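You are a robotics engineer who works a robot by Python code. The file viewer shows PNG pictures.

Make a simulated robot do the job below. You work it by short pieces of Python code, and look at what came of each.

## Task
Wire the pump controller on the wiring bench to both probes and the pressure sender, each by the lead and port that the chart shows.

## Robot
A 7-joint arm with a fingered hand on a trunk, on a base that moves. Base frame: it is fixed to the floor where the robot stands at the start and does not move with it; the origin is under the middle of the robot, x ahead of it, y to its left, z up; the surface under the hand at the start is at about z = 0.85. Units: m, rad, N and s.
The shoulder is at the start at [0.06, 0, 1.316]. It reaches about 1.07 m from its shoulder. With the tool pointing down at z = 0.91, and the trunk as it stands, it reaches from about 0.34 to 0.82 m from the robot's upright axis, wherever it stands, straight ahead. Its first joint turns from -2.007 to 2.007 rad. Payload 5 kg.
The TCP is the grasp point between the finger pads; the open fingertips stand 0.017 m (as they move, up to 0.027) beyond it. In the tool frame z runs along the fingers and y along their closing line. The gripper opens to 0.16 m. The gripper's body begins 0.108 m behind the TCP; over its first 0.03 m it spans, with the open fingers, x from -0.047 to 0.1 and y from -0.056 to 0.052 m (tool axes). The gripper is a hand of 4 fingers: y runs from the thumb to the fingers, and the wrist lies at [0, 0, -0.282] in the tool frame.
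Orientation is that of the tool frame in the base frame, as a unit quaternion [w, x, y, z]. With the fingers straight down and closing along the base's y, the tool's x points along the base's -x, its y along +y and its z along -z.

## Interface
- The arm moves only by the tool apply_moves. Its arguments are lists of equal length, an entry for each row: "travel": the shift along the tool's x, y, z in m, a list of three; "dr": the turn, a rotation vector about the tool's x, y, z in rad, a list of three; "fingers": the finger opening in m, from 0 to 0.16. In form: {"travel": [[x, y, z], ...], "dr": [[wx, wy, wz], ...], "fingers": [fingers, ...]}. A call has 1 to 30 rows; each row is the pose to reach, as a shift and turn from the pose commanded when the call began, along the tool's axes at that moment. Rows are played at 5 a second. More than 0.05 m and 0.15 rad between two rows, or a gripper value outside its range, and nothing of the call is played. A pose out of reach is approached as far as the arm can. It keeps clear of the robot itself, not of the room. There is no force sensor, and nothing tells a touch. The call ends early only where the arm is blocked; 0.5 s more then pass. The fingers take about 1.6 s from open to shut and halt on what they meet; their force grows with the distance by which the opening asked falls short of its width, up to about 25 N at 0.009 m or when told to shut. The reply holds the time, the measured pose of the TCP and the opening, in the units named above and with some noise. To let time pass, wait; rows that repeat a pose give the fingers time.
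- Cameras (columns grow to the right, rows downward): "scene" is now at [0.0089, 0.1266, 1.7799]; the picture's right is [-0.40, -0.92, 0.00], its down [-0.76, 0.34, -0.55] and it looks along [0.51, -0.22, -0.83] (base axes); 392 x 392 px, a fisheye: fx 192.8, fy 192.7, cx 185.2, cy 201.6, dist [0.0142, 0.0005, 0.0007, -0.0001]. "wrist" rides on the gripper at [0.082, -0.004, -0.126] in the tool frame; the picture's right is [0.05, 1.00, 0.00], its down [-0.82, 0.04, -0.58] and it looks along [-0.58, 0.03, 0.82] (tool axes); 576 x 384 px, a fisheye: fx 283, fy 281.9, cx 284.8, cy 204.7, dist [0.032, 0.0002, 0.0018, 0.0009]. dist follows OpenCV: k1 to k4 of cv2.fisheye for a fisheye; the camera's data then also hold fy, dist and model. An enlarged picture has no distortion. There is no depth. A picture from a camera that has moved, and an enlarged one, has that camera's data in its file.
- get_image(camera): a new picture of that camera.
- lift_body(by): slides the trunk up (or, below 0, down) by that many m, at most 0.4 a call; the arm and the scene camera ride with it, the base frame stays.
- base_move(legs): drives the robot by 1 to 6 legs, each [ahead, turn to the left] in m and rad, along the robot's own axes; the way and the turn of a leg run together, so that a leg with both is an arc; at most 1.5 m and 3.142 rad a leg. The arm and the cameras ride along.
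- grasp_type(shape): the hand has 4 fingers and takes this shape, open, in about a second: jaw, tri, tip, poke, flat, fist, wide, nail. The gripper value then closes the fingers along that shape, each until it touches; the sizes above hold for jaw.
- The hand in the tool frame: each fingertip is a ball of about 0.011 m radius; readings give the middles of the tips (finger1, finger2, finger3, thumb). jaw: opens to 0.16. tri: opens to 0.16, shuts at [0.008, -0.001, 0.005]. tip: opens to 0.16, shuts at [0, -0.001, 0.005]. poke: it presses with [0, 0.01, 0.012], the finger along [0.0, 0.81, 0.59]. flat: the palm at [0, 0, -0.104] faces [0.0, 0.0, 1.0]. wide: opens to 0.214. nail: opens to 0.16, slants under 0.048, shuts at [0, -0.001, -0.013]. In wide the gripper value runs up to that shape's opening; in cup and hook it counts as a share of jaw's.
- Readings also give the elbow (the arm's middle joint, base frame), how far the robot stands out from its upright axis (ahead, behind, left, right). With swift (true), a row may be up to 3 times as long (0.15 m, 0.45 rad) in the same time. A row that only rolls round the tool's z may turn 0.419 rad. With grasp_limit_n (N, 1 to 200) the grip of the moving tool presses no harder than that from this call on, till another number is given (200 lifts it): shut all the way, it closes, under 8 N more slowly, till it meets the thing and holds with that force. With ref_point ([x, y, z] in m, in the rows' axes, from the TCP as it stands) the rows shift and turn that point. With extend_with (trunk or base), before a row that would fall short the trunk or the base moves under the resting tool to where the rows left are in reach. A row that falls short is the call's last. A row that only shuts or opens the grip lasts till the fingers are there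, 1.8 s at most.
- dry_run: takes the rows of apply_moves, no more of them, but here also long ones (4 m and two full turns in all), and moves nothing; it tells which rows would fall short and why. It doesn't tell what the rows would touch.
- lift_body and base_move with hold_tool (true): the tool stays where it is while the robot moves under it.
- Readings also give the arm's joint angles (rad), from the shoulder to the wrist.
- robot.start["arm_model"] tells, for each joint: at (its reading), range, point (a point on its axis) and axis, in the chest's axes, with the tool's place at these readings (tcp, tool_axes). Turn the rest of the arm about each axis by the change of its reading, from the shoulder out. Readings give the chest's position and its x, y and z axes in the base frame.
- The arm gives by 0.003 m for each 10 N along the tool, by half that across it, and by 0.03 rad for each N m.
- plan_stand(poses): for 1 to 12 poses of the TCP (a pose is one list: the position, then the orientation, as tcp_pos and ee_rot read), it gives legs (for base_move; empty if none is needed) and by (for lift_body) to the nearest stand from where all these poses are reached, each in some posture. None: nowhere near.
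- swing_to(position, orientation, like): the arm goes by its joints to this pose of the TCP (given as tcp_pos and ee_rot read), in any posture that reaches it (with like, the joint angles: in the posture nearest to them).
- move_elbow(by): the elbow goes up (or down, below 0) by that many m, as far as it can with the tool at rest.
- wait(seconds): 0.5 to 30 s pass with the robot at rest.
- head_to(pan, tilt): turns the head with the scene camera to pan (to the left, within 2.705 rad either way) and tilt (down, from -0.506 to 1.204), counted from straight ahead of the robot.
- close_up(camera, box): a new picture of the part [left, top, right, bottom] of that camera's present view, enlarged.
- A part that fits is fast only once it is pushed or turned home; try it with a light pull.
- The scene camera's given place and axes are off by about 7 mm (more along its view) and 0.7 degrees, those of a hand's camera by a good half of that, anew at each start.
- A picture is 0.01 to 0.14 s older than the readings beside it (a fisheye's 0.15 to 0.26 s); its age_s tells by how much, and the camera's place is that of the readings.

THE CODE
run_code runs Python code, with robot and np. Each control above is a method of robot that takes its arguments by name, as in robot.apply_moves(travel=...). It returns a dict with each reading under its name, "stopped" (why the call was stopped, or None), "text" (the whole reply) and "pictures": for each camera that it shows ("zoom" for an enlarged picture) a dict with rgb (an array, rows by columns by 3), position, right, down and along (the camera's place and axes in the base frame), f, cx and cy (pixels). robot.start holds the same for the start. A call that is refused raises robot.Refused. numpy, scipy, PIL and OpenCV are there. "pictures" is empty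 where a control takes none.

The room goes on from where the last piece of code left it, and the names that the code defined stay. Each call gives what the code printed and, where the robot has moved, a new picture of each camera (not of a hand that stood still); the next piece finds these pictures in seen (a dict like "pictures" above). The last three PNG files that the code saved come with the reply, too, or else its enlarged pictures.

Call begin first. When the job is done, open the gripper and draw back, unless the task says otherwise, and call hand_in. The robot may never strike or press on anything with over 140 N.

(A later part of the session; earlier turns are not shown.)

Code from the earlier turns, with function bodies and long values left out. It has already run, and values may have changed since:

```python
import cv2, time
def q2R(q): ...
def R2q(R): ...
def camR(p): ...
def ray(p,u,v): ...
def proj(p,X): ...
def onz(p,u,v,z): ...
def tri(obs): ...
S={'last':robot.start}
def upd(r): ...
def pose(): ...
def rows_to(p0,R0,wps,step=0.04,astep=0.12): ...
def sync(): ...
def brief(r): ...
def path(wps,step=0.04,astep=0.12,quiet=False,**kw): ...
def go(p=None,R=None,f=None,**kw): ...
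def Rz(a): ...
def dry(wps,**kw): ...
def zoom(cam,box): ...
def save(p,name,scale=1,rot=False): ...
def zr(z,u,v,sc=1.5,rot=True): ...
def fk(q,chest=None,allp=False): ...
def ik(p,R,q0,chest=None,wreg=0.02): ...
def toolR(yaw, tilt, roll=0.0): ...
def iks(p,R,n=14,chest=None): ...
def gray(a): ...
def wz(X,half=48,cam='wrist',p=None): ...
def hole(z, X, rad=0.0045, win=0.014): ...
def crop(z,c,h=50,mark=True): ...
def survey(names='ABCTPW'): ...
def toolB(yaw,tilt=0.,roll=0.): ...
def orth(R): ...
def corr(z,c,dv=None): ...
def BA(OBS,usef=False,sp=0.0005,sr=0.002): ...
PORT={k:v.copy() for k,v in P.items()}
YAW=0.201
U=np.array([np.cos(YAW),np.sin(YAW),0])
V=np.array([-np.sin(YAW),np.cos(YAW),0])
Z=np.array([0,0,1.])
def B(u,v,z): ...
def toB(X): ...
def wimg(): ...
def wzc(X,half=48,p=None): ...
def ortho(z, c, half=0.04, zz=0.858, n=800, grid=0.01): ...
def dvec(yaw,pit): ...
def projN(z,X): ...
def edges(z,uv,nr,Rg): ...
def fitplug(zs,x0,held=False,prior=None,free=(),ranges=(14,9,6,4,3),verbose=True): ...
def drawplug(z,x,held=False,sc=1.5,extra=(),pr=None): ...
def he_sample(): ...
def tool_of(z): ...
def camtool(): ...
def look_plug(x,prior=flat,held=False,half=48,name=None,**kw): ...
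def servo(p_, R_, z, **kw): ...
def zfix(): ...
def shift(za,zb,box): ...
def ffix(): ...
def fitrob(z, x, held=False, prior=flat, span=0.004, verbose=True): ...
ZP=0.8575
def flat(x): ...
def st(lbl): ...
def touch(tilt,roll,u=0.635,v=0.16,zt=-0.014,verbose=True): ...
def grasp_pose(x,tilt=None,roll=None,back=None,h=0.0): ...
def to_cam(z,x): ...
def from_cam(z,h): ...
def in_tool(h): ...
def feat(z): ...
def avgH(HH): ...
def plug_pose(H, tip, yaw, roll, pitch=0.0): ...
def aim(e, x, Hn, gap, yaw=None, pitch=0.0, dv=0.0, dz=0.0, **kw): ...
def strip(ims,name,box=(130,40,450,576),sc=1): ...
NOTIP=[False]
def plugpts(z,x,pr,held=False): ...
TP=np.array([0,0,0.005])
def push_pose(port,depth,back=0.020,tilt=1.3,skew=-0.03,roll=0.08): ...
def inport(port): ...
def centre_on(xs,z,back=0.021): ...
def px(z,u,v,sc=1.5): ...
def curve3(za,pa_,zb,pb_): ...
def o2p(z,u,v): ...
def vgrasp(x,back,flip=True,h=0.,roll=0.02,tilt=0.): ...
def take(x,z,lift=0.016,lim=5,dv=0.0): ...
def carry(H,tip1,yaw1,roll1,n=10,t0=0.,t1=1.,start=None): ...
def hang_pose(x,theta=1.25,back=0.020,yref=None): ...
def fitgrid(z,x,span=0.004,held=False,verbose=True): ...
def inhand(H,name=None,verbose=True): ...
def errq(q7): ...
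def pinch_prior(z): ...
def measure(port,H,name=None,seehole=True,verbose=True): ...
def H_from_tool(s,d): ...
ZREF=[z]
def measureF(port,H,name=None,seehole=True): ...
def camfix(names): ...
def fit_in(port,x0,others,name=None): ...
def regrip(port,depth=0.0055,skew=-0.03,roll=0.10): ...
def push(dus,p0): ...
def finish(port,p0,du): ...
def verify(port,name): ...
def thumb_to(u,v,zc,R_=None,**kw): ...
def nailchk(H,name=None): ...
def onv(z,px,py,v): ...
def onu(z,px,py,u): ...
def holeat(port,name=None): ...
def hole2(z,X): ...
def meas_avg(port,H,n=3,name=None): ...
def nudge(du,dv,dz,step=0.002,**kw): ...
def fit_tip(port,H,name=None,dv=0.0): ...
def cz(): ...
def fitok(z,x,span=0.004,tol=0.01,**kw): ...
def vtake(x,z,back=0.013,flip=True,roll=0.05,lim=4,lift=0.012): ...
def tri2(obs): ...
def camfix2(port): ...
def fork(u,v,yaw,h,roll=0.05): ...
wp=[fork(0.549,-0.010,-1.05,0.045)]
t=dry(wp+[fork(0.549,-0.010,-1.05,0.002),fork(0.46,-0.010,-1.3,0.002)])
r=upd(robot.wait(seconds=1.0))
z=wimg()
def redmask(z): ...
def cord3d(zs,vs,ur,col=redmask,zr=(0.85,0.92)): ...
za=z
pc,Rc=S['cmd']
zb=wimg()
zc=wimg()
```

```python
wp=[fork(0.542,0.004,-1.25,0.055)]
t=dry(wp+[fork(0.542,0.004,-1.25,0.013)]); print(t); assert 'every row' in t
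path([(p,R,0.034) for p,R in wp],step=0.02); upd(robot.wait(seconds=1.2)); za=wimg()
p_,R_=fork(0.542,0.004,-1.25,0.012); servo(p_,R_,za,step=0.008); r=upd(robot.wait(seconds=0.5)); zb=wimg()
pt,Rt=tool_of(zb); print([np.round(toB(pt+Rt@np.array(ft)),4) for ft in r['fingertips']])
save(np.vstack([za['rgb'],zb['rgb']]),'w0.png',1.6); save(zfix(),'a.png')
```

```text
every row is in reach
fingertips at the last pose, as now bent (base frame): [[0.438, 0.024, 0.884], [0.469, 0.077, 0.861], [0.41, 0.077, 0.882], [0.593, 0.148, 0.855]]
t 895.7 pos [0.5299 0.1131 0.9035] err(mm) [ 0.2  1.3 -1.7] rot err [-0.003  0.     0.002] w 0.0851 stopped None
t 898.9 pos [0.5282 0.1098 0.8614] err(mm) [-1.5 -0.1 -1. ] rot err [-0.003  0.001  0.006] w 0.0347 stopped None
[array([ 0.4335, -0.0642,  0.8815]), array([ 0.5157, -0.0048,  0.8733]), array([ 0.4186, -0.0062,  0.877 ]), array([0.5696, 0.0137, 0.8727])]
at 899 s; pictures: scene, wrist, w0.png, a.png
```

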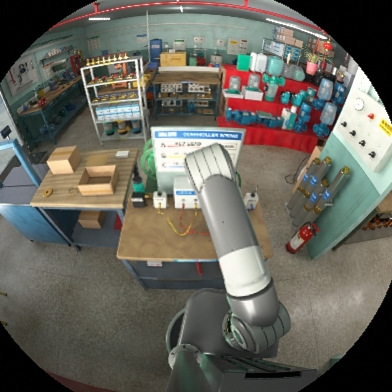

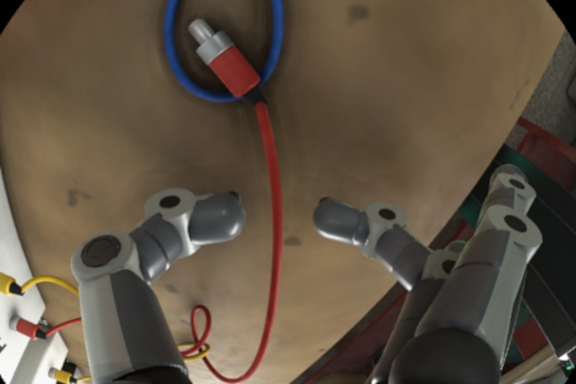

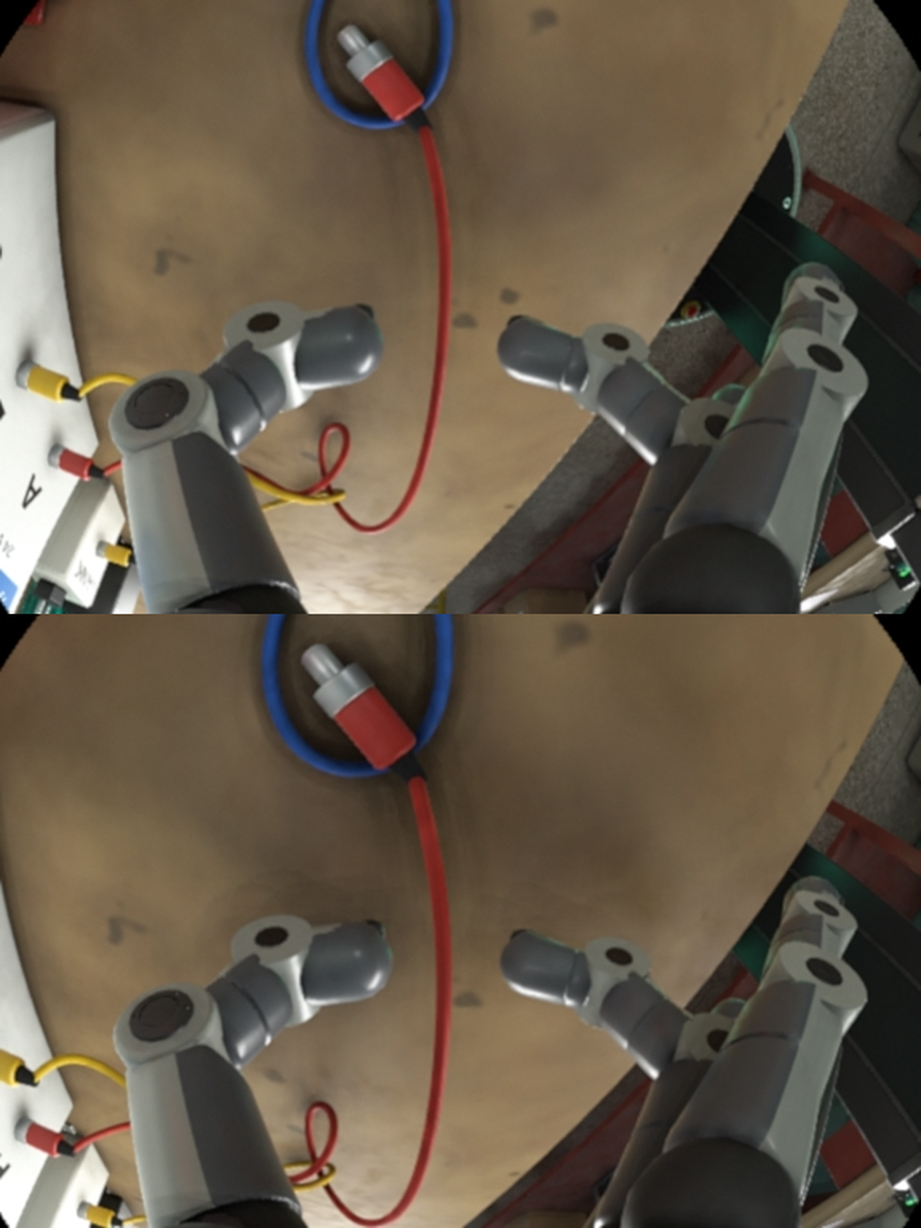

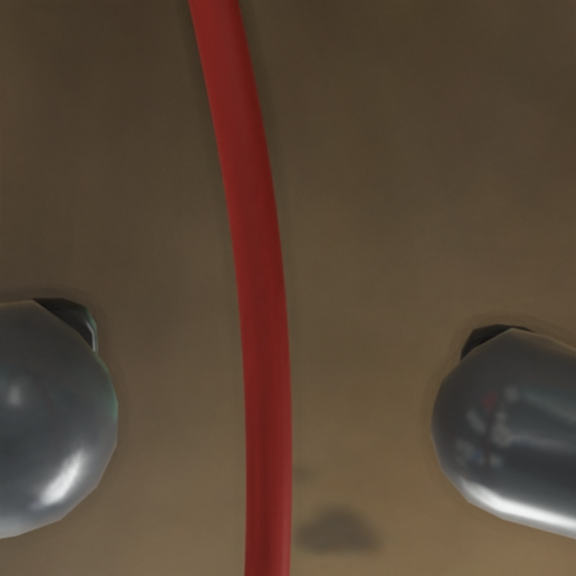

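```python
r=go(f=0.0,grasp_limit_n=2,quiet=True); r=upd(robot.wait(seconds=1.0)); print(r['width'],r['fingertips']); z0=zfix(); za=wimg()
go(S['cmd'][0]+Z*0.035+B(0.005,-0.01,0),step=0.006,quiet=True); r=upd(robot.wait(seconds=0.6)); print(r['width']); z1=zfix(); zb=wimg()
save(np.vstack([za['rgb'],zb['rgb']]),'w0.png',1.6); strip([z0,z1],'a.png',box=(60,0,516,576))
```

```text
0.0002 [[0.0305, 0.1156, -0.008], [0.0002, 0.0063, -0.0108], [-0.0292, 0.1163, -0.0074], [0.0001, -0.0138, -0.013]]
0.0002
at 905 s; pictures: scene, wrist, w0.png, a.png
```

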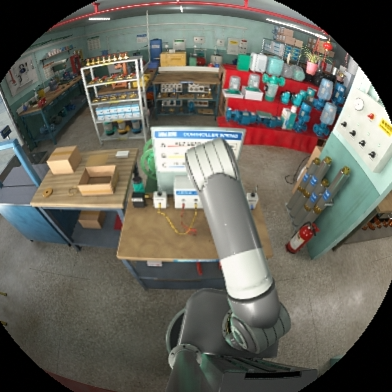

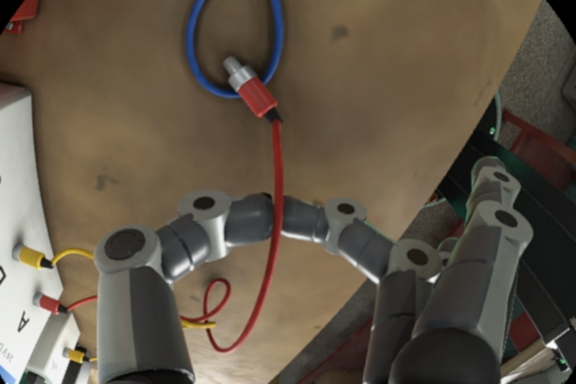

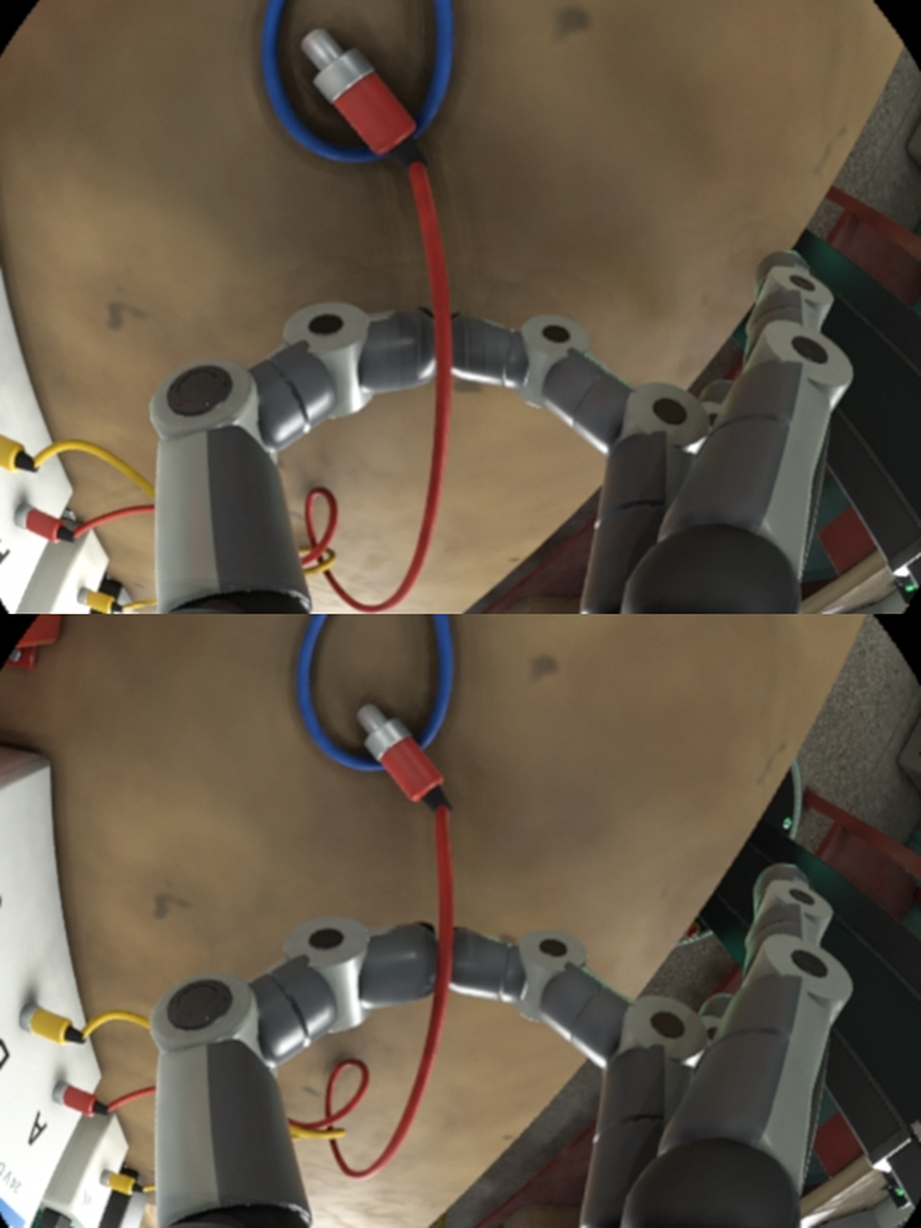

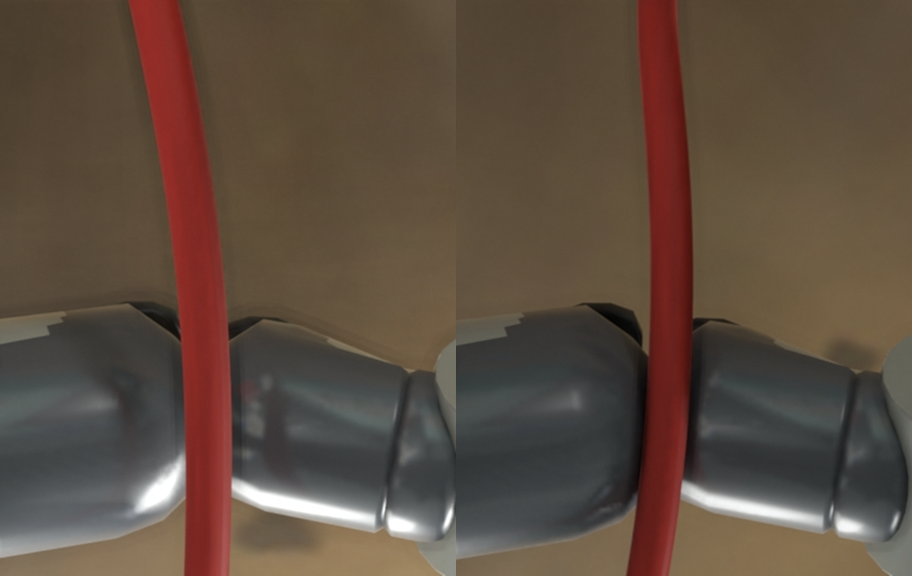

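```python
pc,Rc=S['cmd']
go(pc+B(-0.015,0.015,0.03),step=0.006,quiet=True); upd(robot.wait(seconds=0.5)); za=wimg()
go(pc+B(-0.05,0.05,0.05),step=0.008,quiet=True); r=upd(robot.wait(seconds=0.6)); zb=wimg(); print(toB(S['cmd'][0]),r['joint angles'])
save(np.vstack([za['rgb'],zb['rgb']]),'w0.png',1.6)
```

```text
[0.496  0.042  0.9474] [-0.834, 0.75, -0.581, 2.094, 0.572, 0.66, 2.154]
at 912 s; pictures: scene, wrist, w0.png
```

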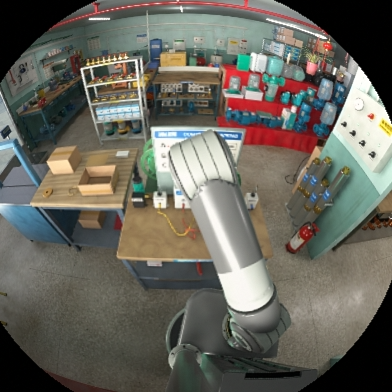

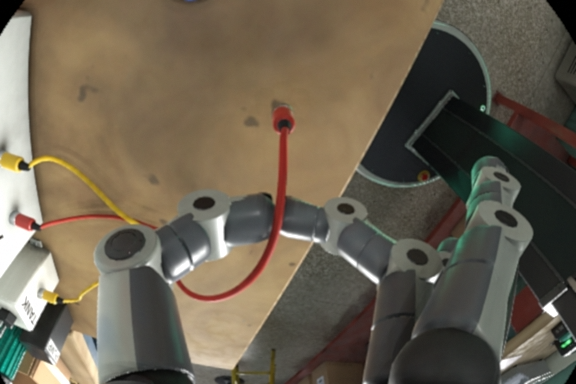

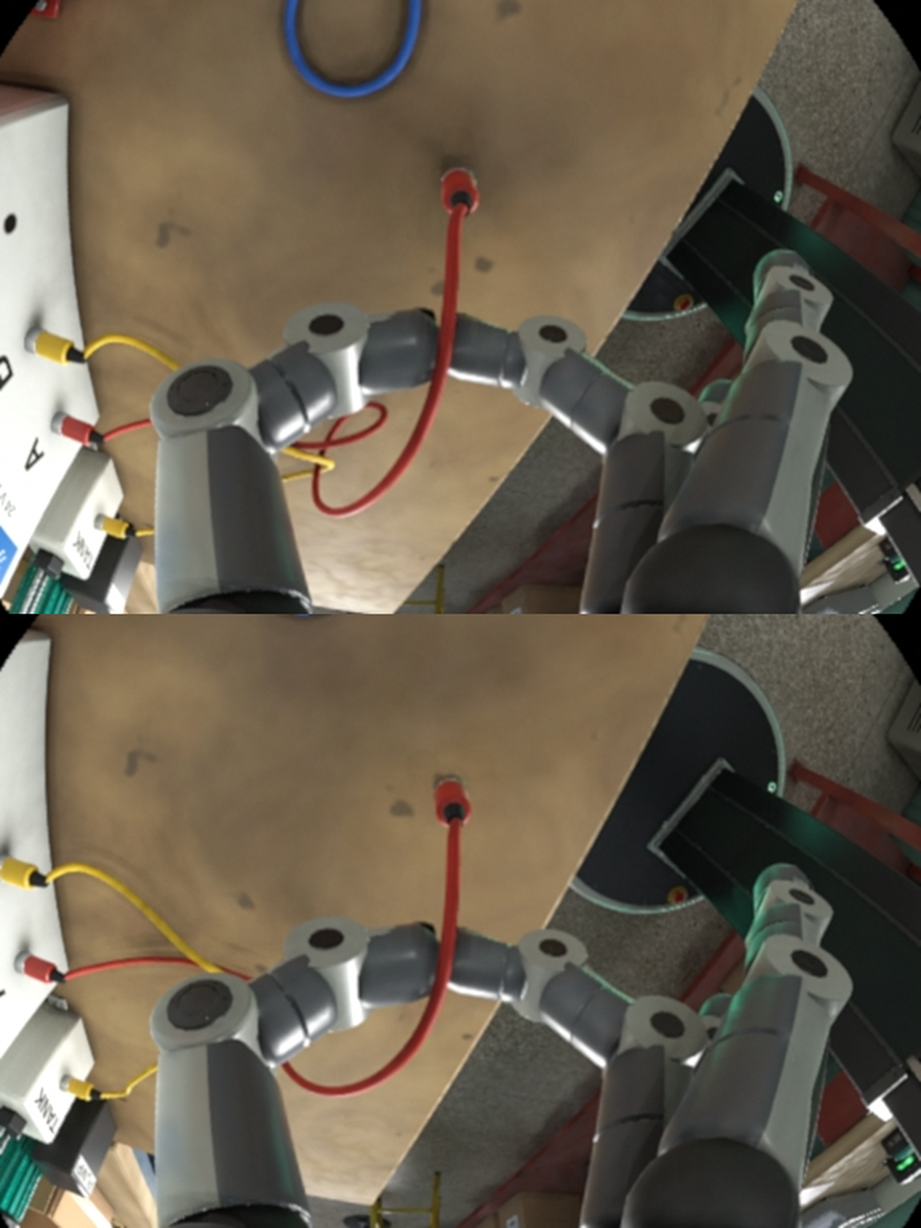

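```python
Rr=toolR(YAW-1.55,0.0,0.05)
wp=[(B(0.42,0.09,0.95),toolR(YAW-1.4,0.0,0.05)),(B(0.36,0.13,0.93),Rr),(B(0.355,0.145,0.845),Rr)]
t=dry(wp); print(t); assert 'every row' in t
path(wp[:2],step=0.012); r=upd(robot.wait(seconds=0.6)); za=wimg(); print(r['joint angles'])
path(wp[2:],step=0.01); r=upd(robot.wait(seconds=0.6)); zb=wimg(); print(r['joint angles'])
save(np.vstack([za['rgb'],zb['rgb']]),'w0.png',1.6); save(zoom('scene',[140,180,260,300]),'s.png',2)
```

```text
every row is in reach
fingertips at the last pose, as now bent (base frame): [[0.213, 0.158, 0.859], [0.314, 0.212, 0.857], [0.2, 0.217, 0.858], [0.332, 0.216, 0.858]]
t 915.8 pos [0.3269 0.1995 0.9293] err(mm) [ 0.1  0.2 -0.7] rot err [-0.003 -0.002  0.006] w 0.0002 stopped None
[-1.121, 0.654, -0.513, 2.405, 0.939, 0.433, 2.473]
t 920.1 pos [0.3188 0.2136 0.8446] err(mm) [-0.1  0.6 -0.4] rot err [-0.004 -0.001 -0.003] w 0.0002 stopped None
[-0.84, 0.852, -0.164, 2.318, 1.374, 0.169, 2.192]
at 922 s; pictures: scene, wrist, w0.png, s.png
```

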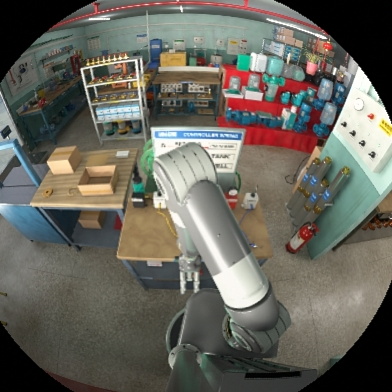

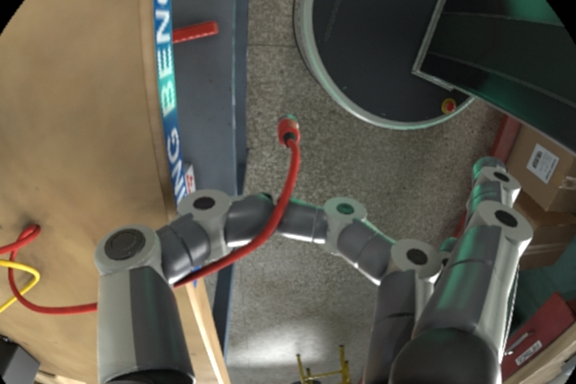

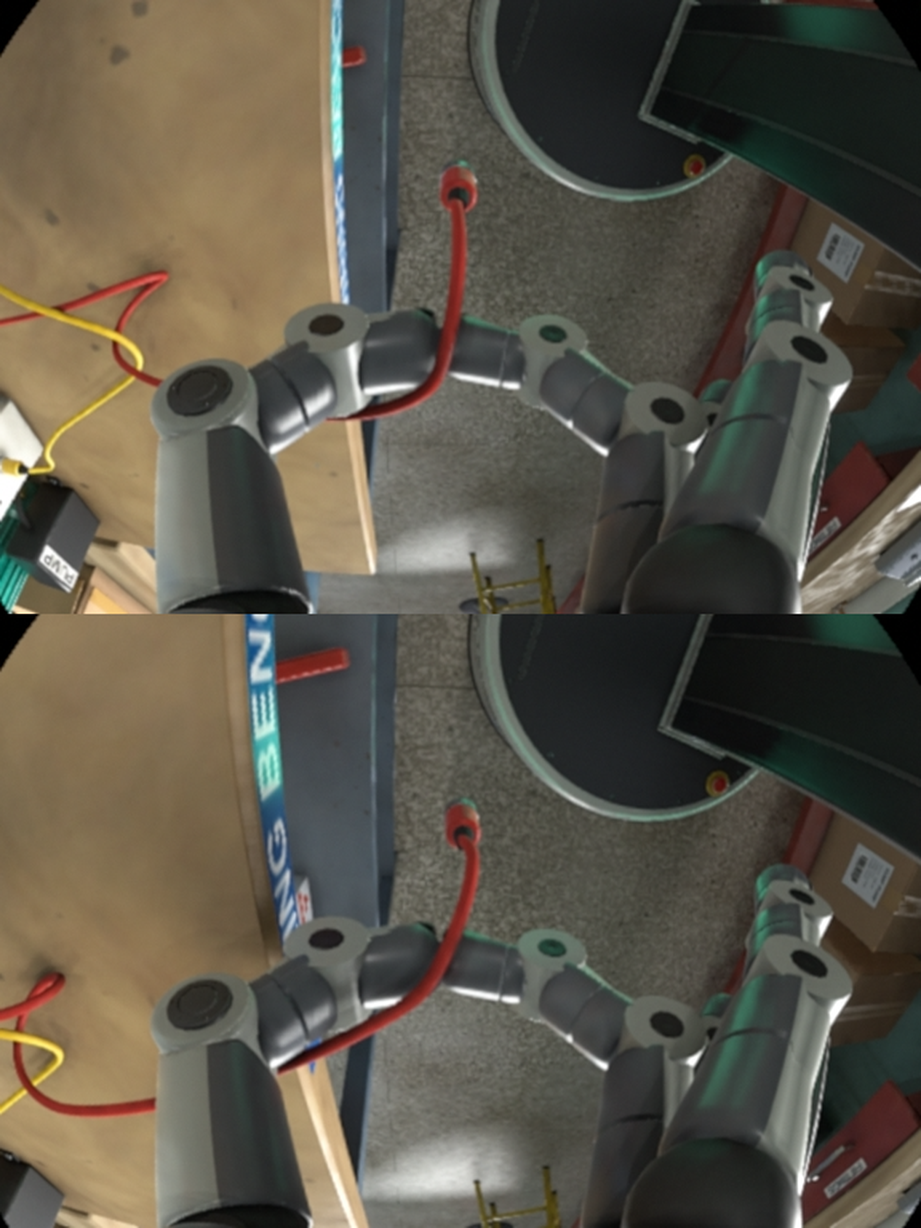

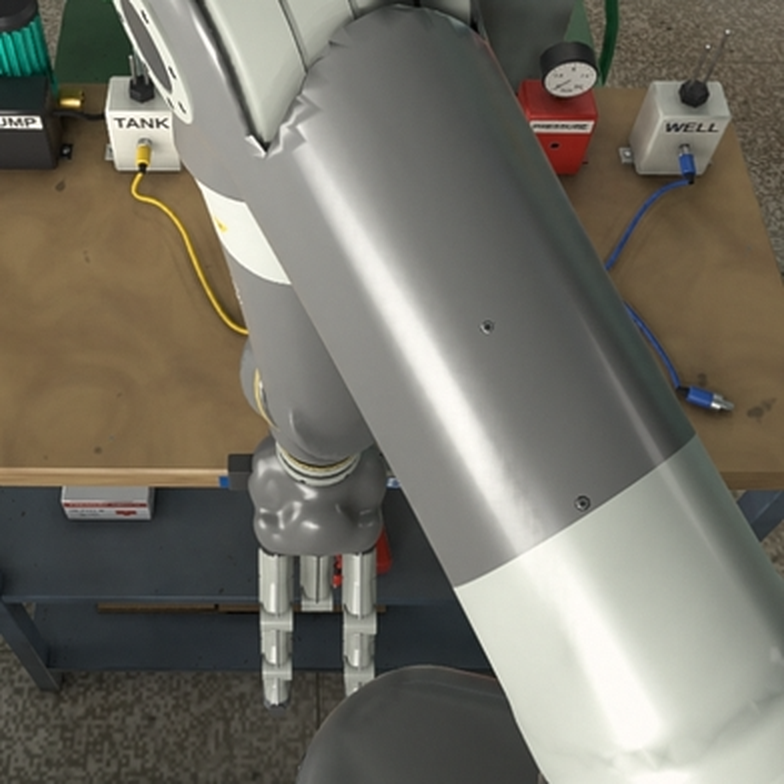

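```python
go(B(0.372,0.15,0.868),step=0.008,quiet=True)
go(f=0.03,grasp_limit_n=200,quiet=True); upd(robot.wait(seconds=0.8)); za=wimg()
go(f=0.07,quiet=True); upd(robot.wait(seconds=1.5)); zb=wimg()
save(np.vstack([za['rgb'],zb['rgb']]),'w0.png',1.6)
```

```text
at 931 s; pictures: scene, wrist, w0.png
```

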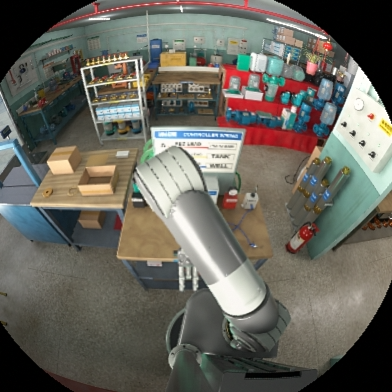

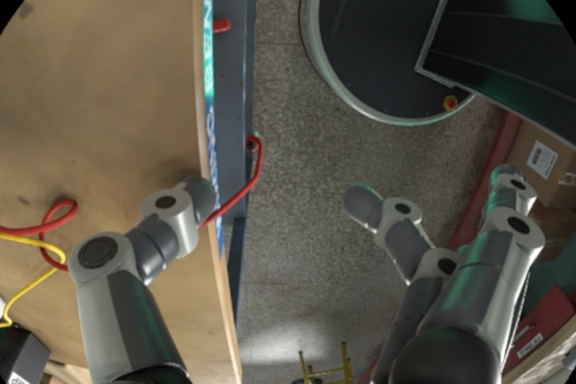

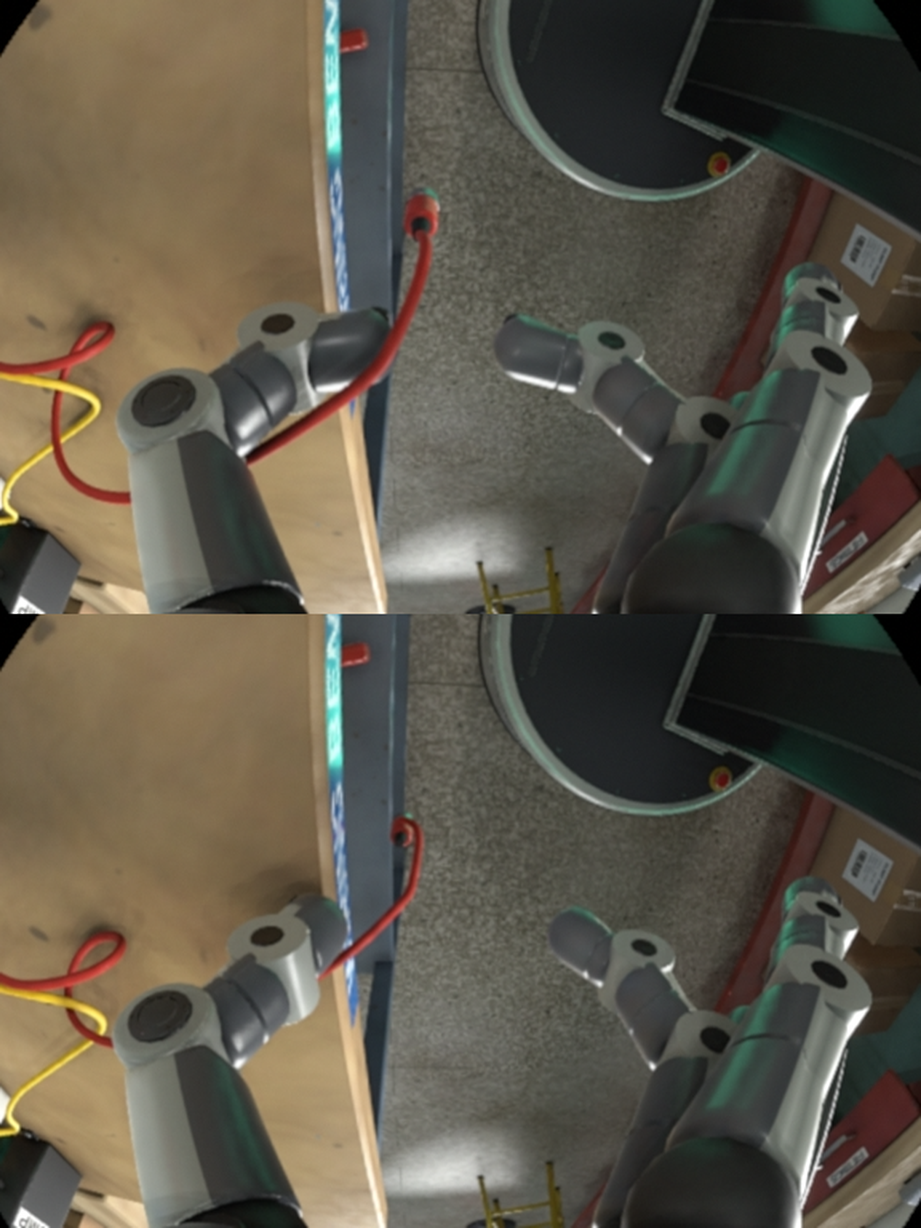

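```python
go(B(0.375,0.15,0.96),step=0.02,quiet=True)
r=upd(robot.grasp_type(shape='tip')); S['f']=0.16
wp=[(B(0.40,0.14,0.99),toolR(YAW-1.0,0.3,0.0)),(B(0.46,0.10,1.0),toolR(YAW-0.4,0.7,0.0)),(B(0.55,-0.05,1.0),toolR(YAW-0.1,1.0,0.05)),(B(0.65,-0.229,0.97),toolR(YAW-0.03,1.25,0.10))]
t=dry(wp+[push_pose('W',0.006,0.021,roll=0.1)]); print(t); assert 'every row' in t
path([(p,R,0.05) for p,R in wp[:2]],step=0.03,astep=0.1); print(S['last']['joint angles'])
path([(p,R,0.03) for p,R in wp[2:]],step=0.03,astep=0.1); r=upd(robot.wait(seconds=0.6)); print(r['joint angles'])
save(wimg(),'w0.png',2); save(zoom('scene',[140,180,280,320]),'s.png',2)
```

```text
would fall short: row 3, 4 (row 3: joint 4 at its end (1 is at the shoulder); short by 0.153 m and 0.384 rad; another posture of the arm reaches the last pose; with extend_with the robot looks for a place from which the rows are in reach)
fingertips at the last pose, as now bent (base frame): [[0.748, -0.205, 0.946], [0.755, -0.172, 0.908], [0.733, -0.213, 0.889], [0.722, 0.006, 0.891]]
Traceback (most recent call last):
  File "code177", line 5, in <module>
    t=dry(wp+[push_pose('W',0.006,0.021,roll=0.1)]); print(t); assert 'every row' in t
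                                                                      ^^^^^^^^^^^^^^^^
AssertionError
at 939 s; pictures: scene, wrist
```

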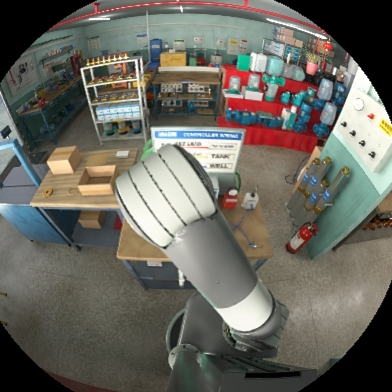

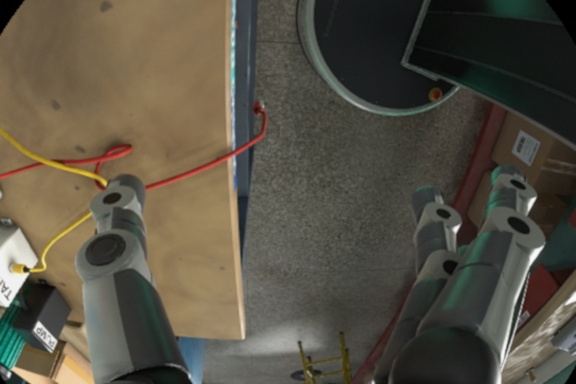

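```python
print(S['last']['joint angles'])
wp=[(B(0.47,0.14,0.98),toolR(YAW-1.2,0.3,0.0)),(B(0.55,0.12,0.98),toolR(YAW-0.7,0.7,0.0)),(B(0.62,0.08,0.98),toolR(YAW-0.25,1.0,0.05)),(B(0.64,-0.08,0.97),toolR(YAW-0.05,1.1,0.05)),(B(0.66,-0.229,0.96),toolR(YAW-0.03,1.25,0.10))]
t=dry(wp+[push_pose('W',0.006,0.021,roll=0.1)]); print(t); assert 'every row' in t
path([(p,R,0.05) for p,R in wp[:3]],step=0.03,astep=0.1); print(S['last']['joint angles'])
path([(p,R,0.03) for p,R in wp[3:]],step=0.03,astep=0.1); r=upd(robot.wait(seconds=0.6)); print(r['joint angles'])
save(wimg(),'w0.png',2); save(zoom('scene',[140,180,280,320]),'s.png',2)
```

```text
[-1.253, 0.62, -0.634, 2.358, 0.766, 0.553, 2.63]
every row is in reach
fingertips at the last pose, as now bent (base frame): [[0.748, -0.205, 0.946], [0.755, -0.172, 0.908], [0.733, -0.213, 0.889], [0.721, 0.007, 0.89]]
t 943.0 pos [0.5919 0.1997 0.9804] err(mm) [ 0.4 -2.5  0.4] rot err [-0.     0.002 -0.001] w 0.0493 stopped None
[-1.484, 1.166, -0.852, 2.269, 0.522, -0.595, 2.599]
t 946.2 pos [ 0.6921 -0.0933  0.9579] err(mm) [-0.3 -0.7 -2.1] rot err [-0.     0.002  0.002] w 0.0308 stopped None
[-0.311, 1.276, -0.628, 2.091, 0.349, -1.787, 2.608]
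at 949 s; pictures: scene, wrist, w0.png, s.png
```

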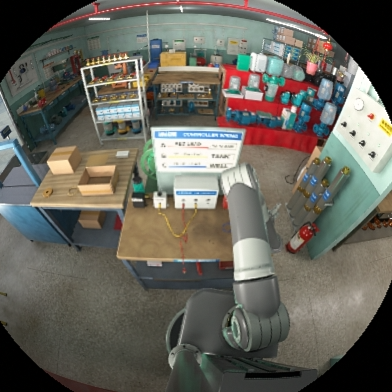

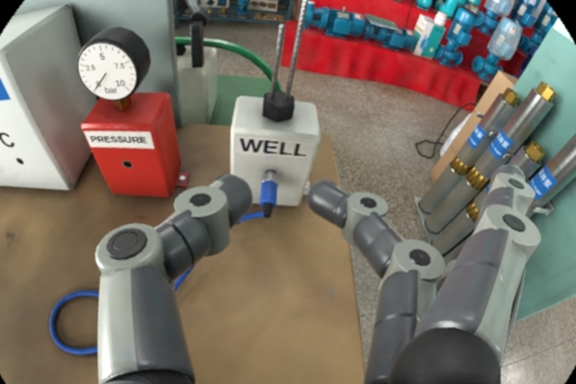

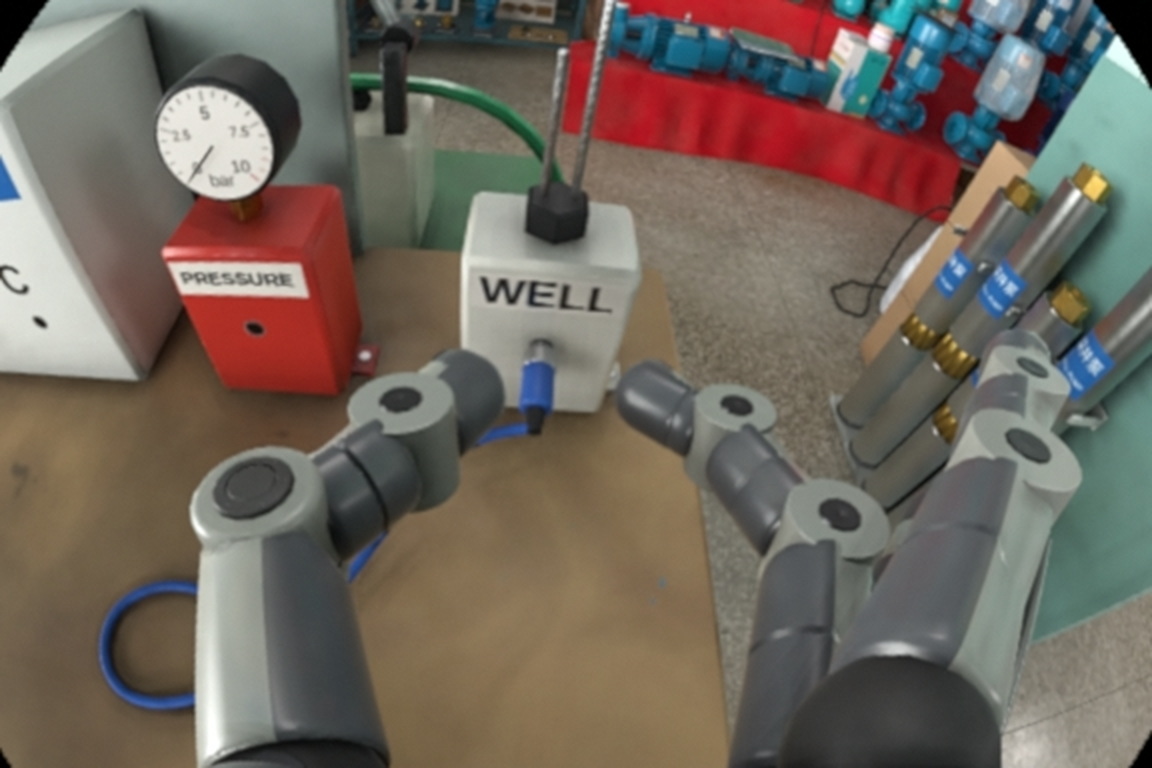

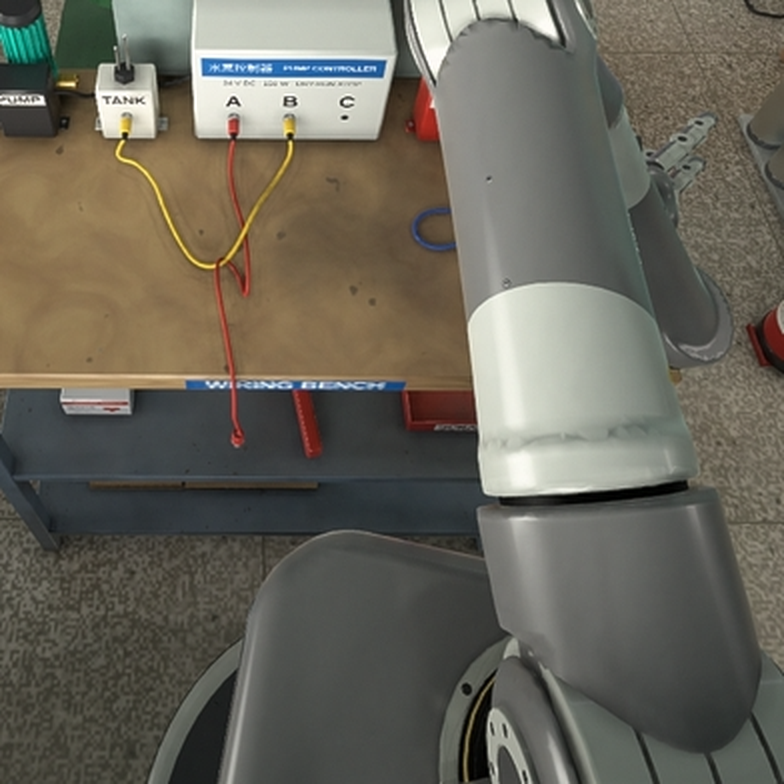

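```python
p_,R_=push_pose('W',0.0061,back=0.0205,tilt=1.27,skew=-0.03,roll=0.10)
path([(p_+Z*0.025-U*0.005,R_,0.026)],step=0.015); upd(robot.wait(seconds=0.5))
NOTIP[0]=True; xs=np.r_[PORT['W']-U*0.0049,YAW-0.04,0]
z=feat(wzc(xs[:3]-U*0.01)); xs=fitok(z,xs,span=0.003,prior=inport('W'))
servo(p_,R_,z,step=0.005); upd(robot.wait(seconds=0.6))
z=feat(zfix()); xs=fitok(z,xs,span=0.003,prior=inport('W')); xf=fitplug([z],xs,ranges=(4,3,3)); NOTIP[0]=False
print('centre',np.round(toB(centre_on(xs,z,0.0205))*1000,1),np.round(toB(centre_on(xf,z,0.0205))*1000,1)); save(drawplug(z,xs,False),'a.png')
```

```text
t 954.3 pos [ 0.7296 -0.0842  0.9264] err(mm) [0.4 0.7 0.2] rot err [0.001 0.004 0.   ] w 0.0259 stopped None
shoulder(uvz) [ 0.7267 -0.2291  0.8997] yaw-bench -0.049 pitch 0.000 med res 0.53 n 52 sd [0.1 0.1 0.1 2.4 1. ] {}
t 958.4 pos [ 0.7336 -0.0831  0.9011] err(mm) [-0.3  1.  -1.1] rot err [ 0.     0.004 -0.003] w 0.0259 stopped None
shoulder(uvz) [ 0.7283 -0.2284  0.8997] yaw-bench -0.051 pitch 0.000 med res 0.46 n 57 sd [0.1 0.  0.1 2.2 1. ] {}
shoulder(uvz) [ 0.7325 -0.2287  0.8962] yaw-bench -0.037 pitch 0.065 med res 0.61 n 57 sd [ 0.5  0.1  0.4  3.5 11.3] {}
centre [-0.1  0.6 -0.5] [ 4.1  0.  -5.3]
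at 960 s; pictures: scene, wrist, a.png
```

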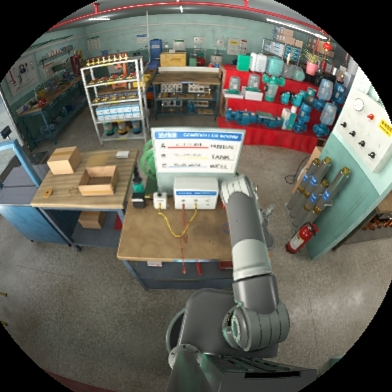

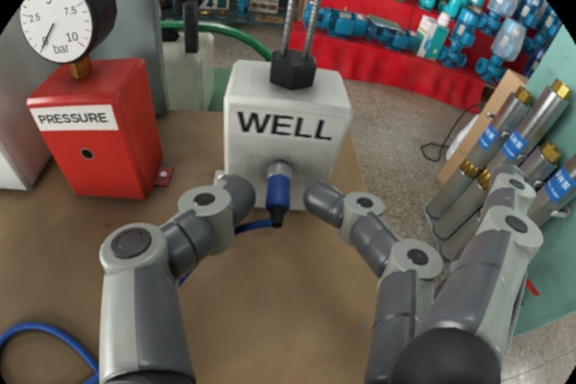

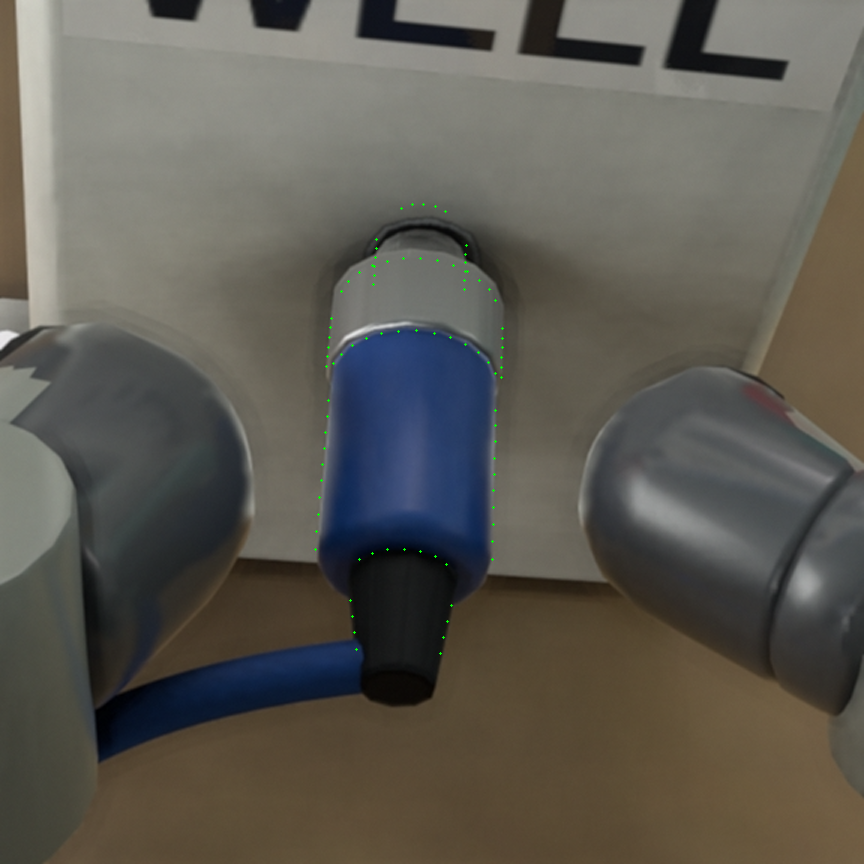

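```python
nudge(0,0.5,-0.9); z0=feat(zfix())
NOTIP[0]=True; xs=fitok(z0,xs,span=0.002,prior=inport('W')); NOTIP[0]=False
print('centre',np.round(toB(centre_on(xs,z0,0.0205))*1000,1)); Hb=to_cam(z0,xs)
r=go(f=0.0,grasp_limit_n=14,quiet=True); r=upd(robot.wait(seconds=0.8)); print(r['width'],r['fingertips']); z1=zfix()
nudge(-6,0,0,step=0.0015); z2=zfix(); print(S['last']['width'],toB(pose()[0]-S['cmd'][0]))
nudge(-10,0,0,step=0.003); z3=zfix(); print(S['last']['width'],toB(pose()[0]-S['cmd'][0]))
strip([z0,z1,z2,z3],'a.png',box=(130,60,450,556),sc=1.2)
Hn,z,x=inhand(Hb,'b.png')
```

```text
shoulder(uvz) [ 0.7285 -0.2284  0.8997] yaw-bench -0.050 pitch 0.000 med res 0.42 n 57 sd [0.1 0.  0.1 2.2 1. ] {}
centre [-0.   0.6 -0.6]
0.0063 [[0.0294, 0.0946, 0.0051], [-0.0001, 0.0147, 0.007], [-0.0302, 0.0999, 0.002], [-0.0007, -0.0161, 0.0046]]
0.0061 [ 0.      0.0006 -0.    ]
0.0061 [-0.0003 -0.0002 -0.0001]
t 975.5 axis off pinch mm [-14.    1.    8.3] back 28.7 d [ 0.507 -0.009  0.862] w 0.0061
at 978 s; pictures: scene, wrist, a.png, b.png
```

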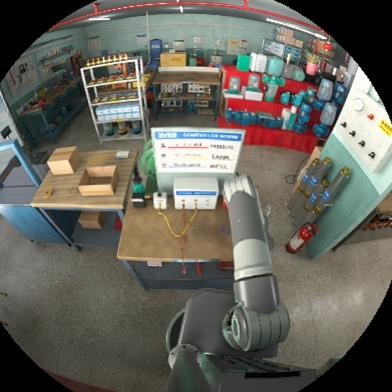

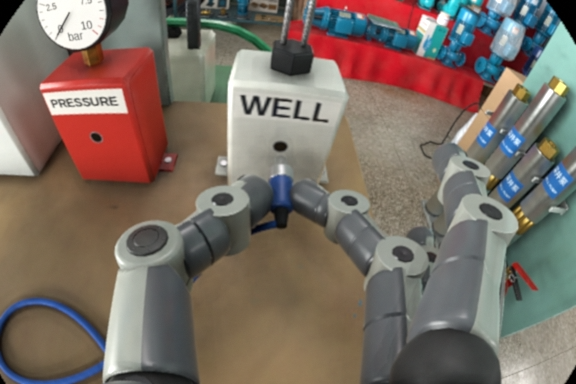

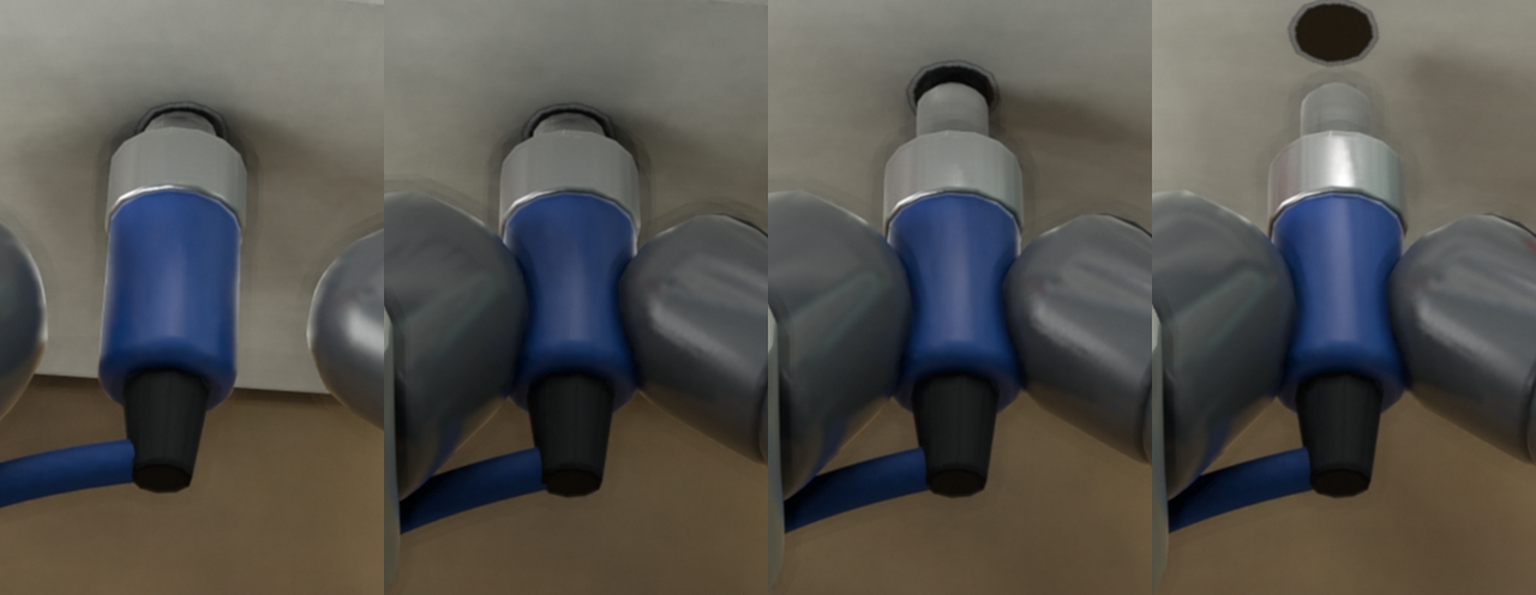

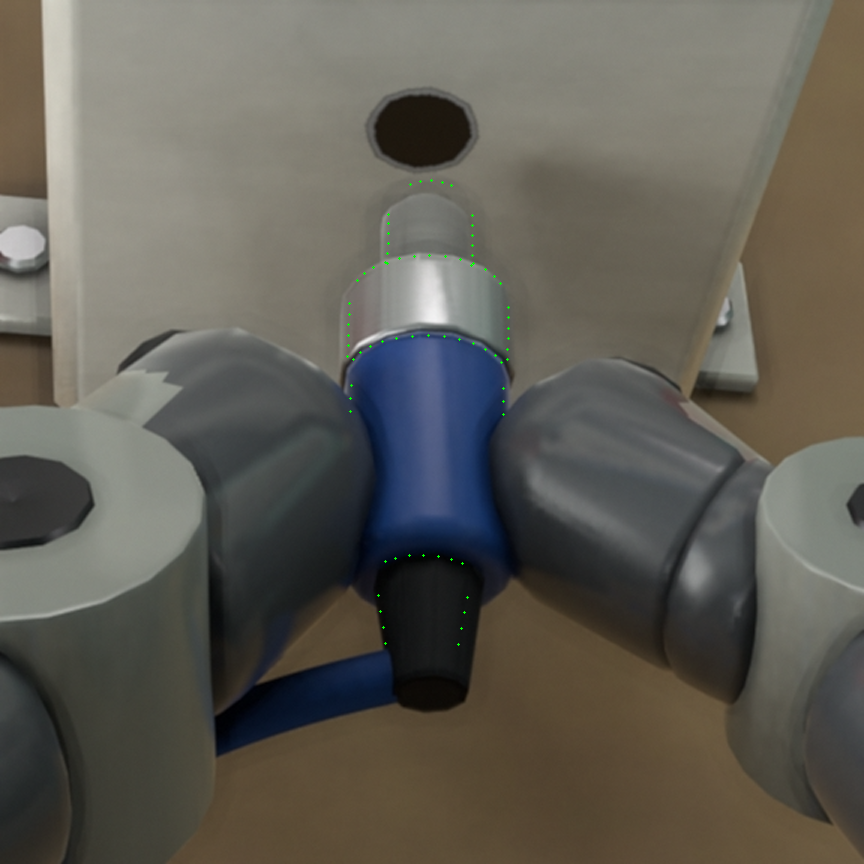

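```python
z=feat(zfix()); X=PORT['W']; h=hole(z,X,win=0.009); d=ray(z,*h[0]); Xh=z['position']+d*((X-z['position'])@d); print(np.round(toB(Xh-X)*1000,1))
def pr(x): return [((x[:3]+dvec(x[3],x[4])*0.011)[2]-Xh[2])/0.00005]
x0=from_cam(z,Hb); x0[:3]+=-V*0.0012; x0[3]=YAW-0.02
best=[]
for pit in (0.0,0.04,0.08):
    x1=x0.copy(); x1[4]=pit; x1[2]=Xh[2]-0.011*pit
    x=fitplug([z],x1,held=True,prior=pr,ranges=(6,4,3,3)); s,dd=in_tool(to_cam(z,x))
    print('axis off pinch mm',np.round((s-dd*((s-TP)@dd)-TP)*1000,1),'back %.1f'%(((s-TP)@dd)*1000),'d',np.round(dd,3),'tip-hole',np.round(toB(x[:3]+dvec(x[3],x[4])*0.011-Xh)*1000,1)); best.append(x)
x=best[1]; save(drawplug(z,x,True),'b.png'); ZREF[0]=z
```

```text
[ 0.3 -0.4  0.5]
shoulder(uvz) [ 0.7065 -0.2302  0.9016] yaw-bench -0.049 pitch -0.129 med res 0.71 n 29 sd [ 0.3  0.1  0.1  3.9 11. ] {}
axis off pinch mm [ 4.6  1.3 -0.8] back 15.2 d [0.177 0.003 0.984] tip-hole [-15.7  -1.3  -0. ]
shoulder(uvz) [ 0.7095 -0.2303  0.9002] yaw-bench -0.031 pitch -0.002 med res 0.50 n 33 sd [0.3 0.1 0.1 3.7 8.9] {}
axis off pinch mm [ 1.2  1.3 -0.4] back 18.7 d [ 0.301 -0.003  0.954] tip-hole [-12.6  -1.2  -0. ]
shoulder(uvz) [ 0.7091 -0.2302  0.9003] yaw-bench -0.030 pitch -0.013 med res 0.50 n 33 sd [0.3 0.1 0.1 3.9 8.8] {}
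axis off pinch mm [ 1.5  1.3 -0.5] back 18.3 d [ 0.291 -0.004  0.957] tip-hole [-13.   -1.1  -0. ]
at 982 s; pictures: b.png
```

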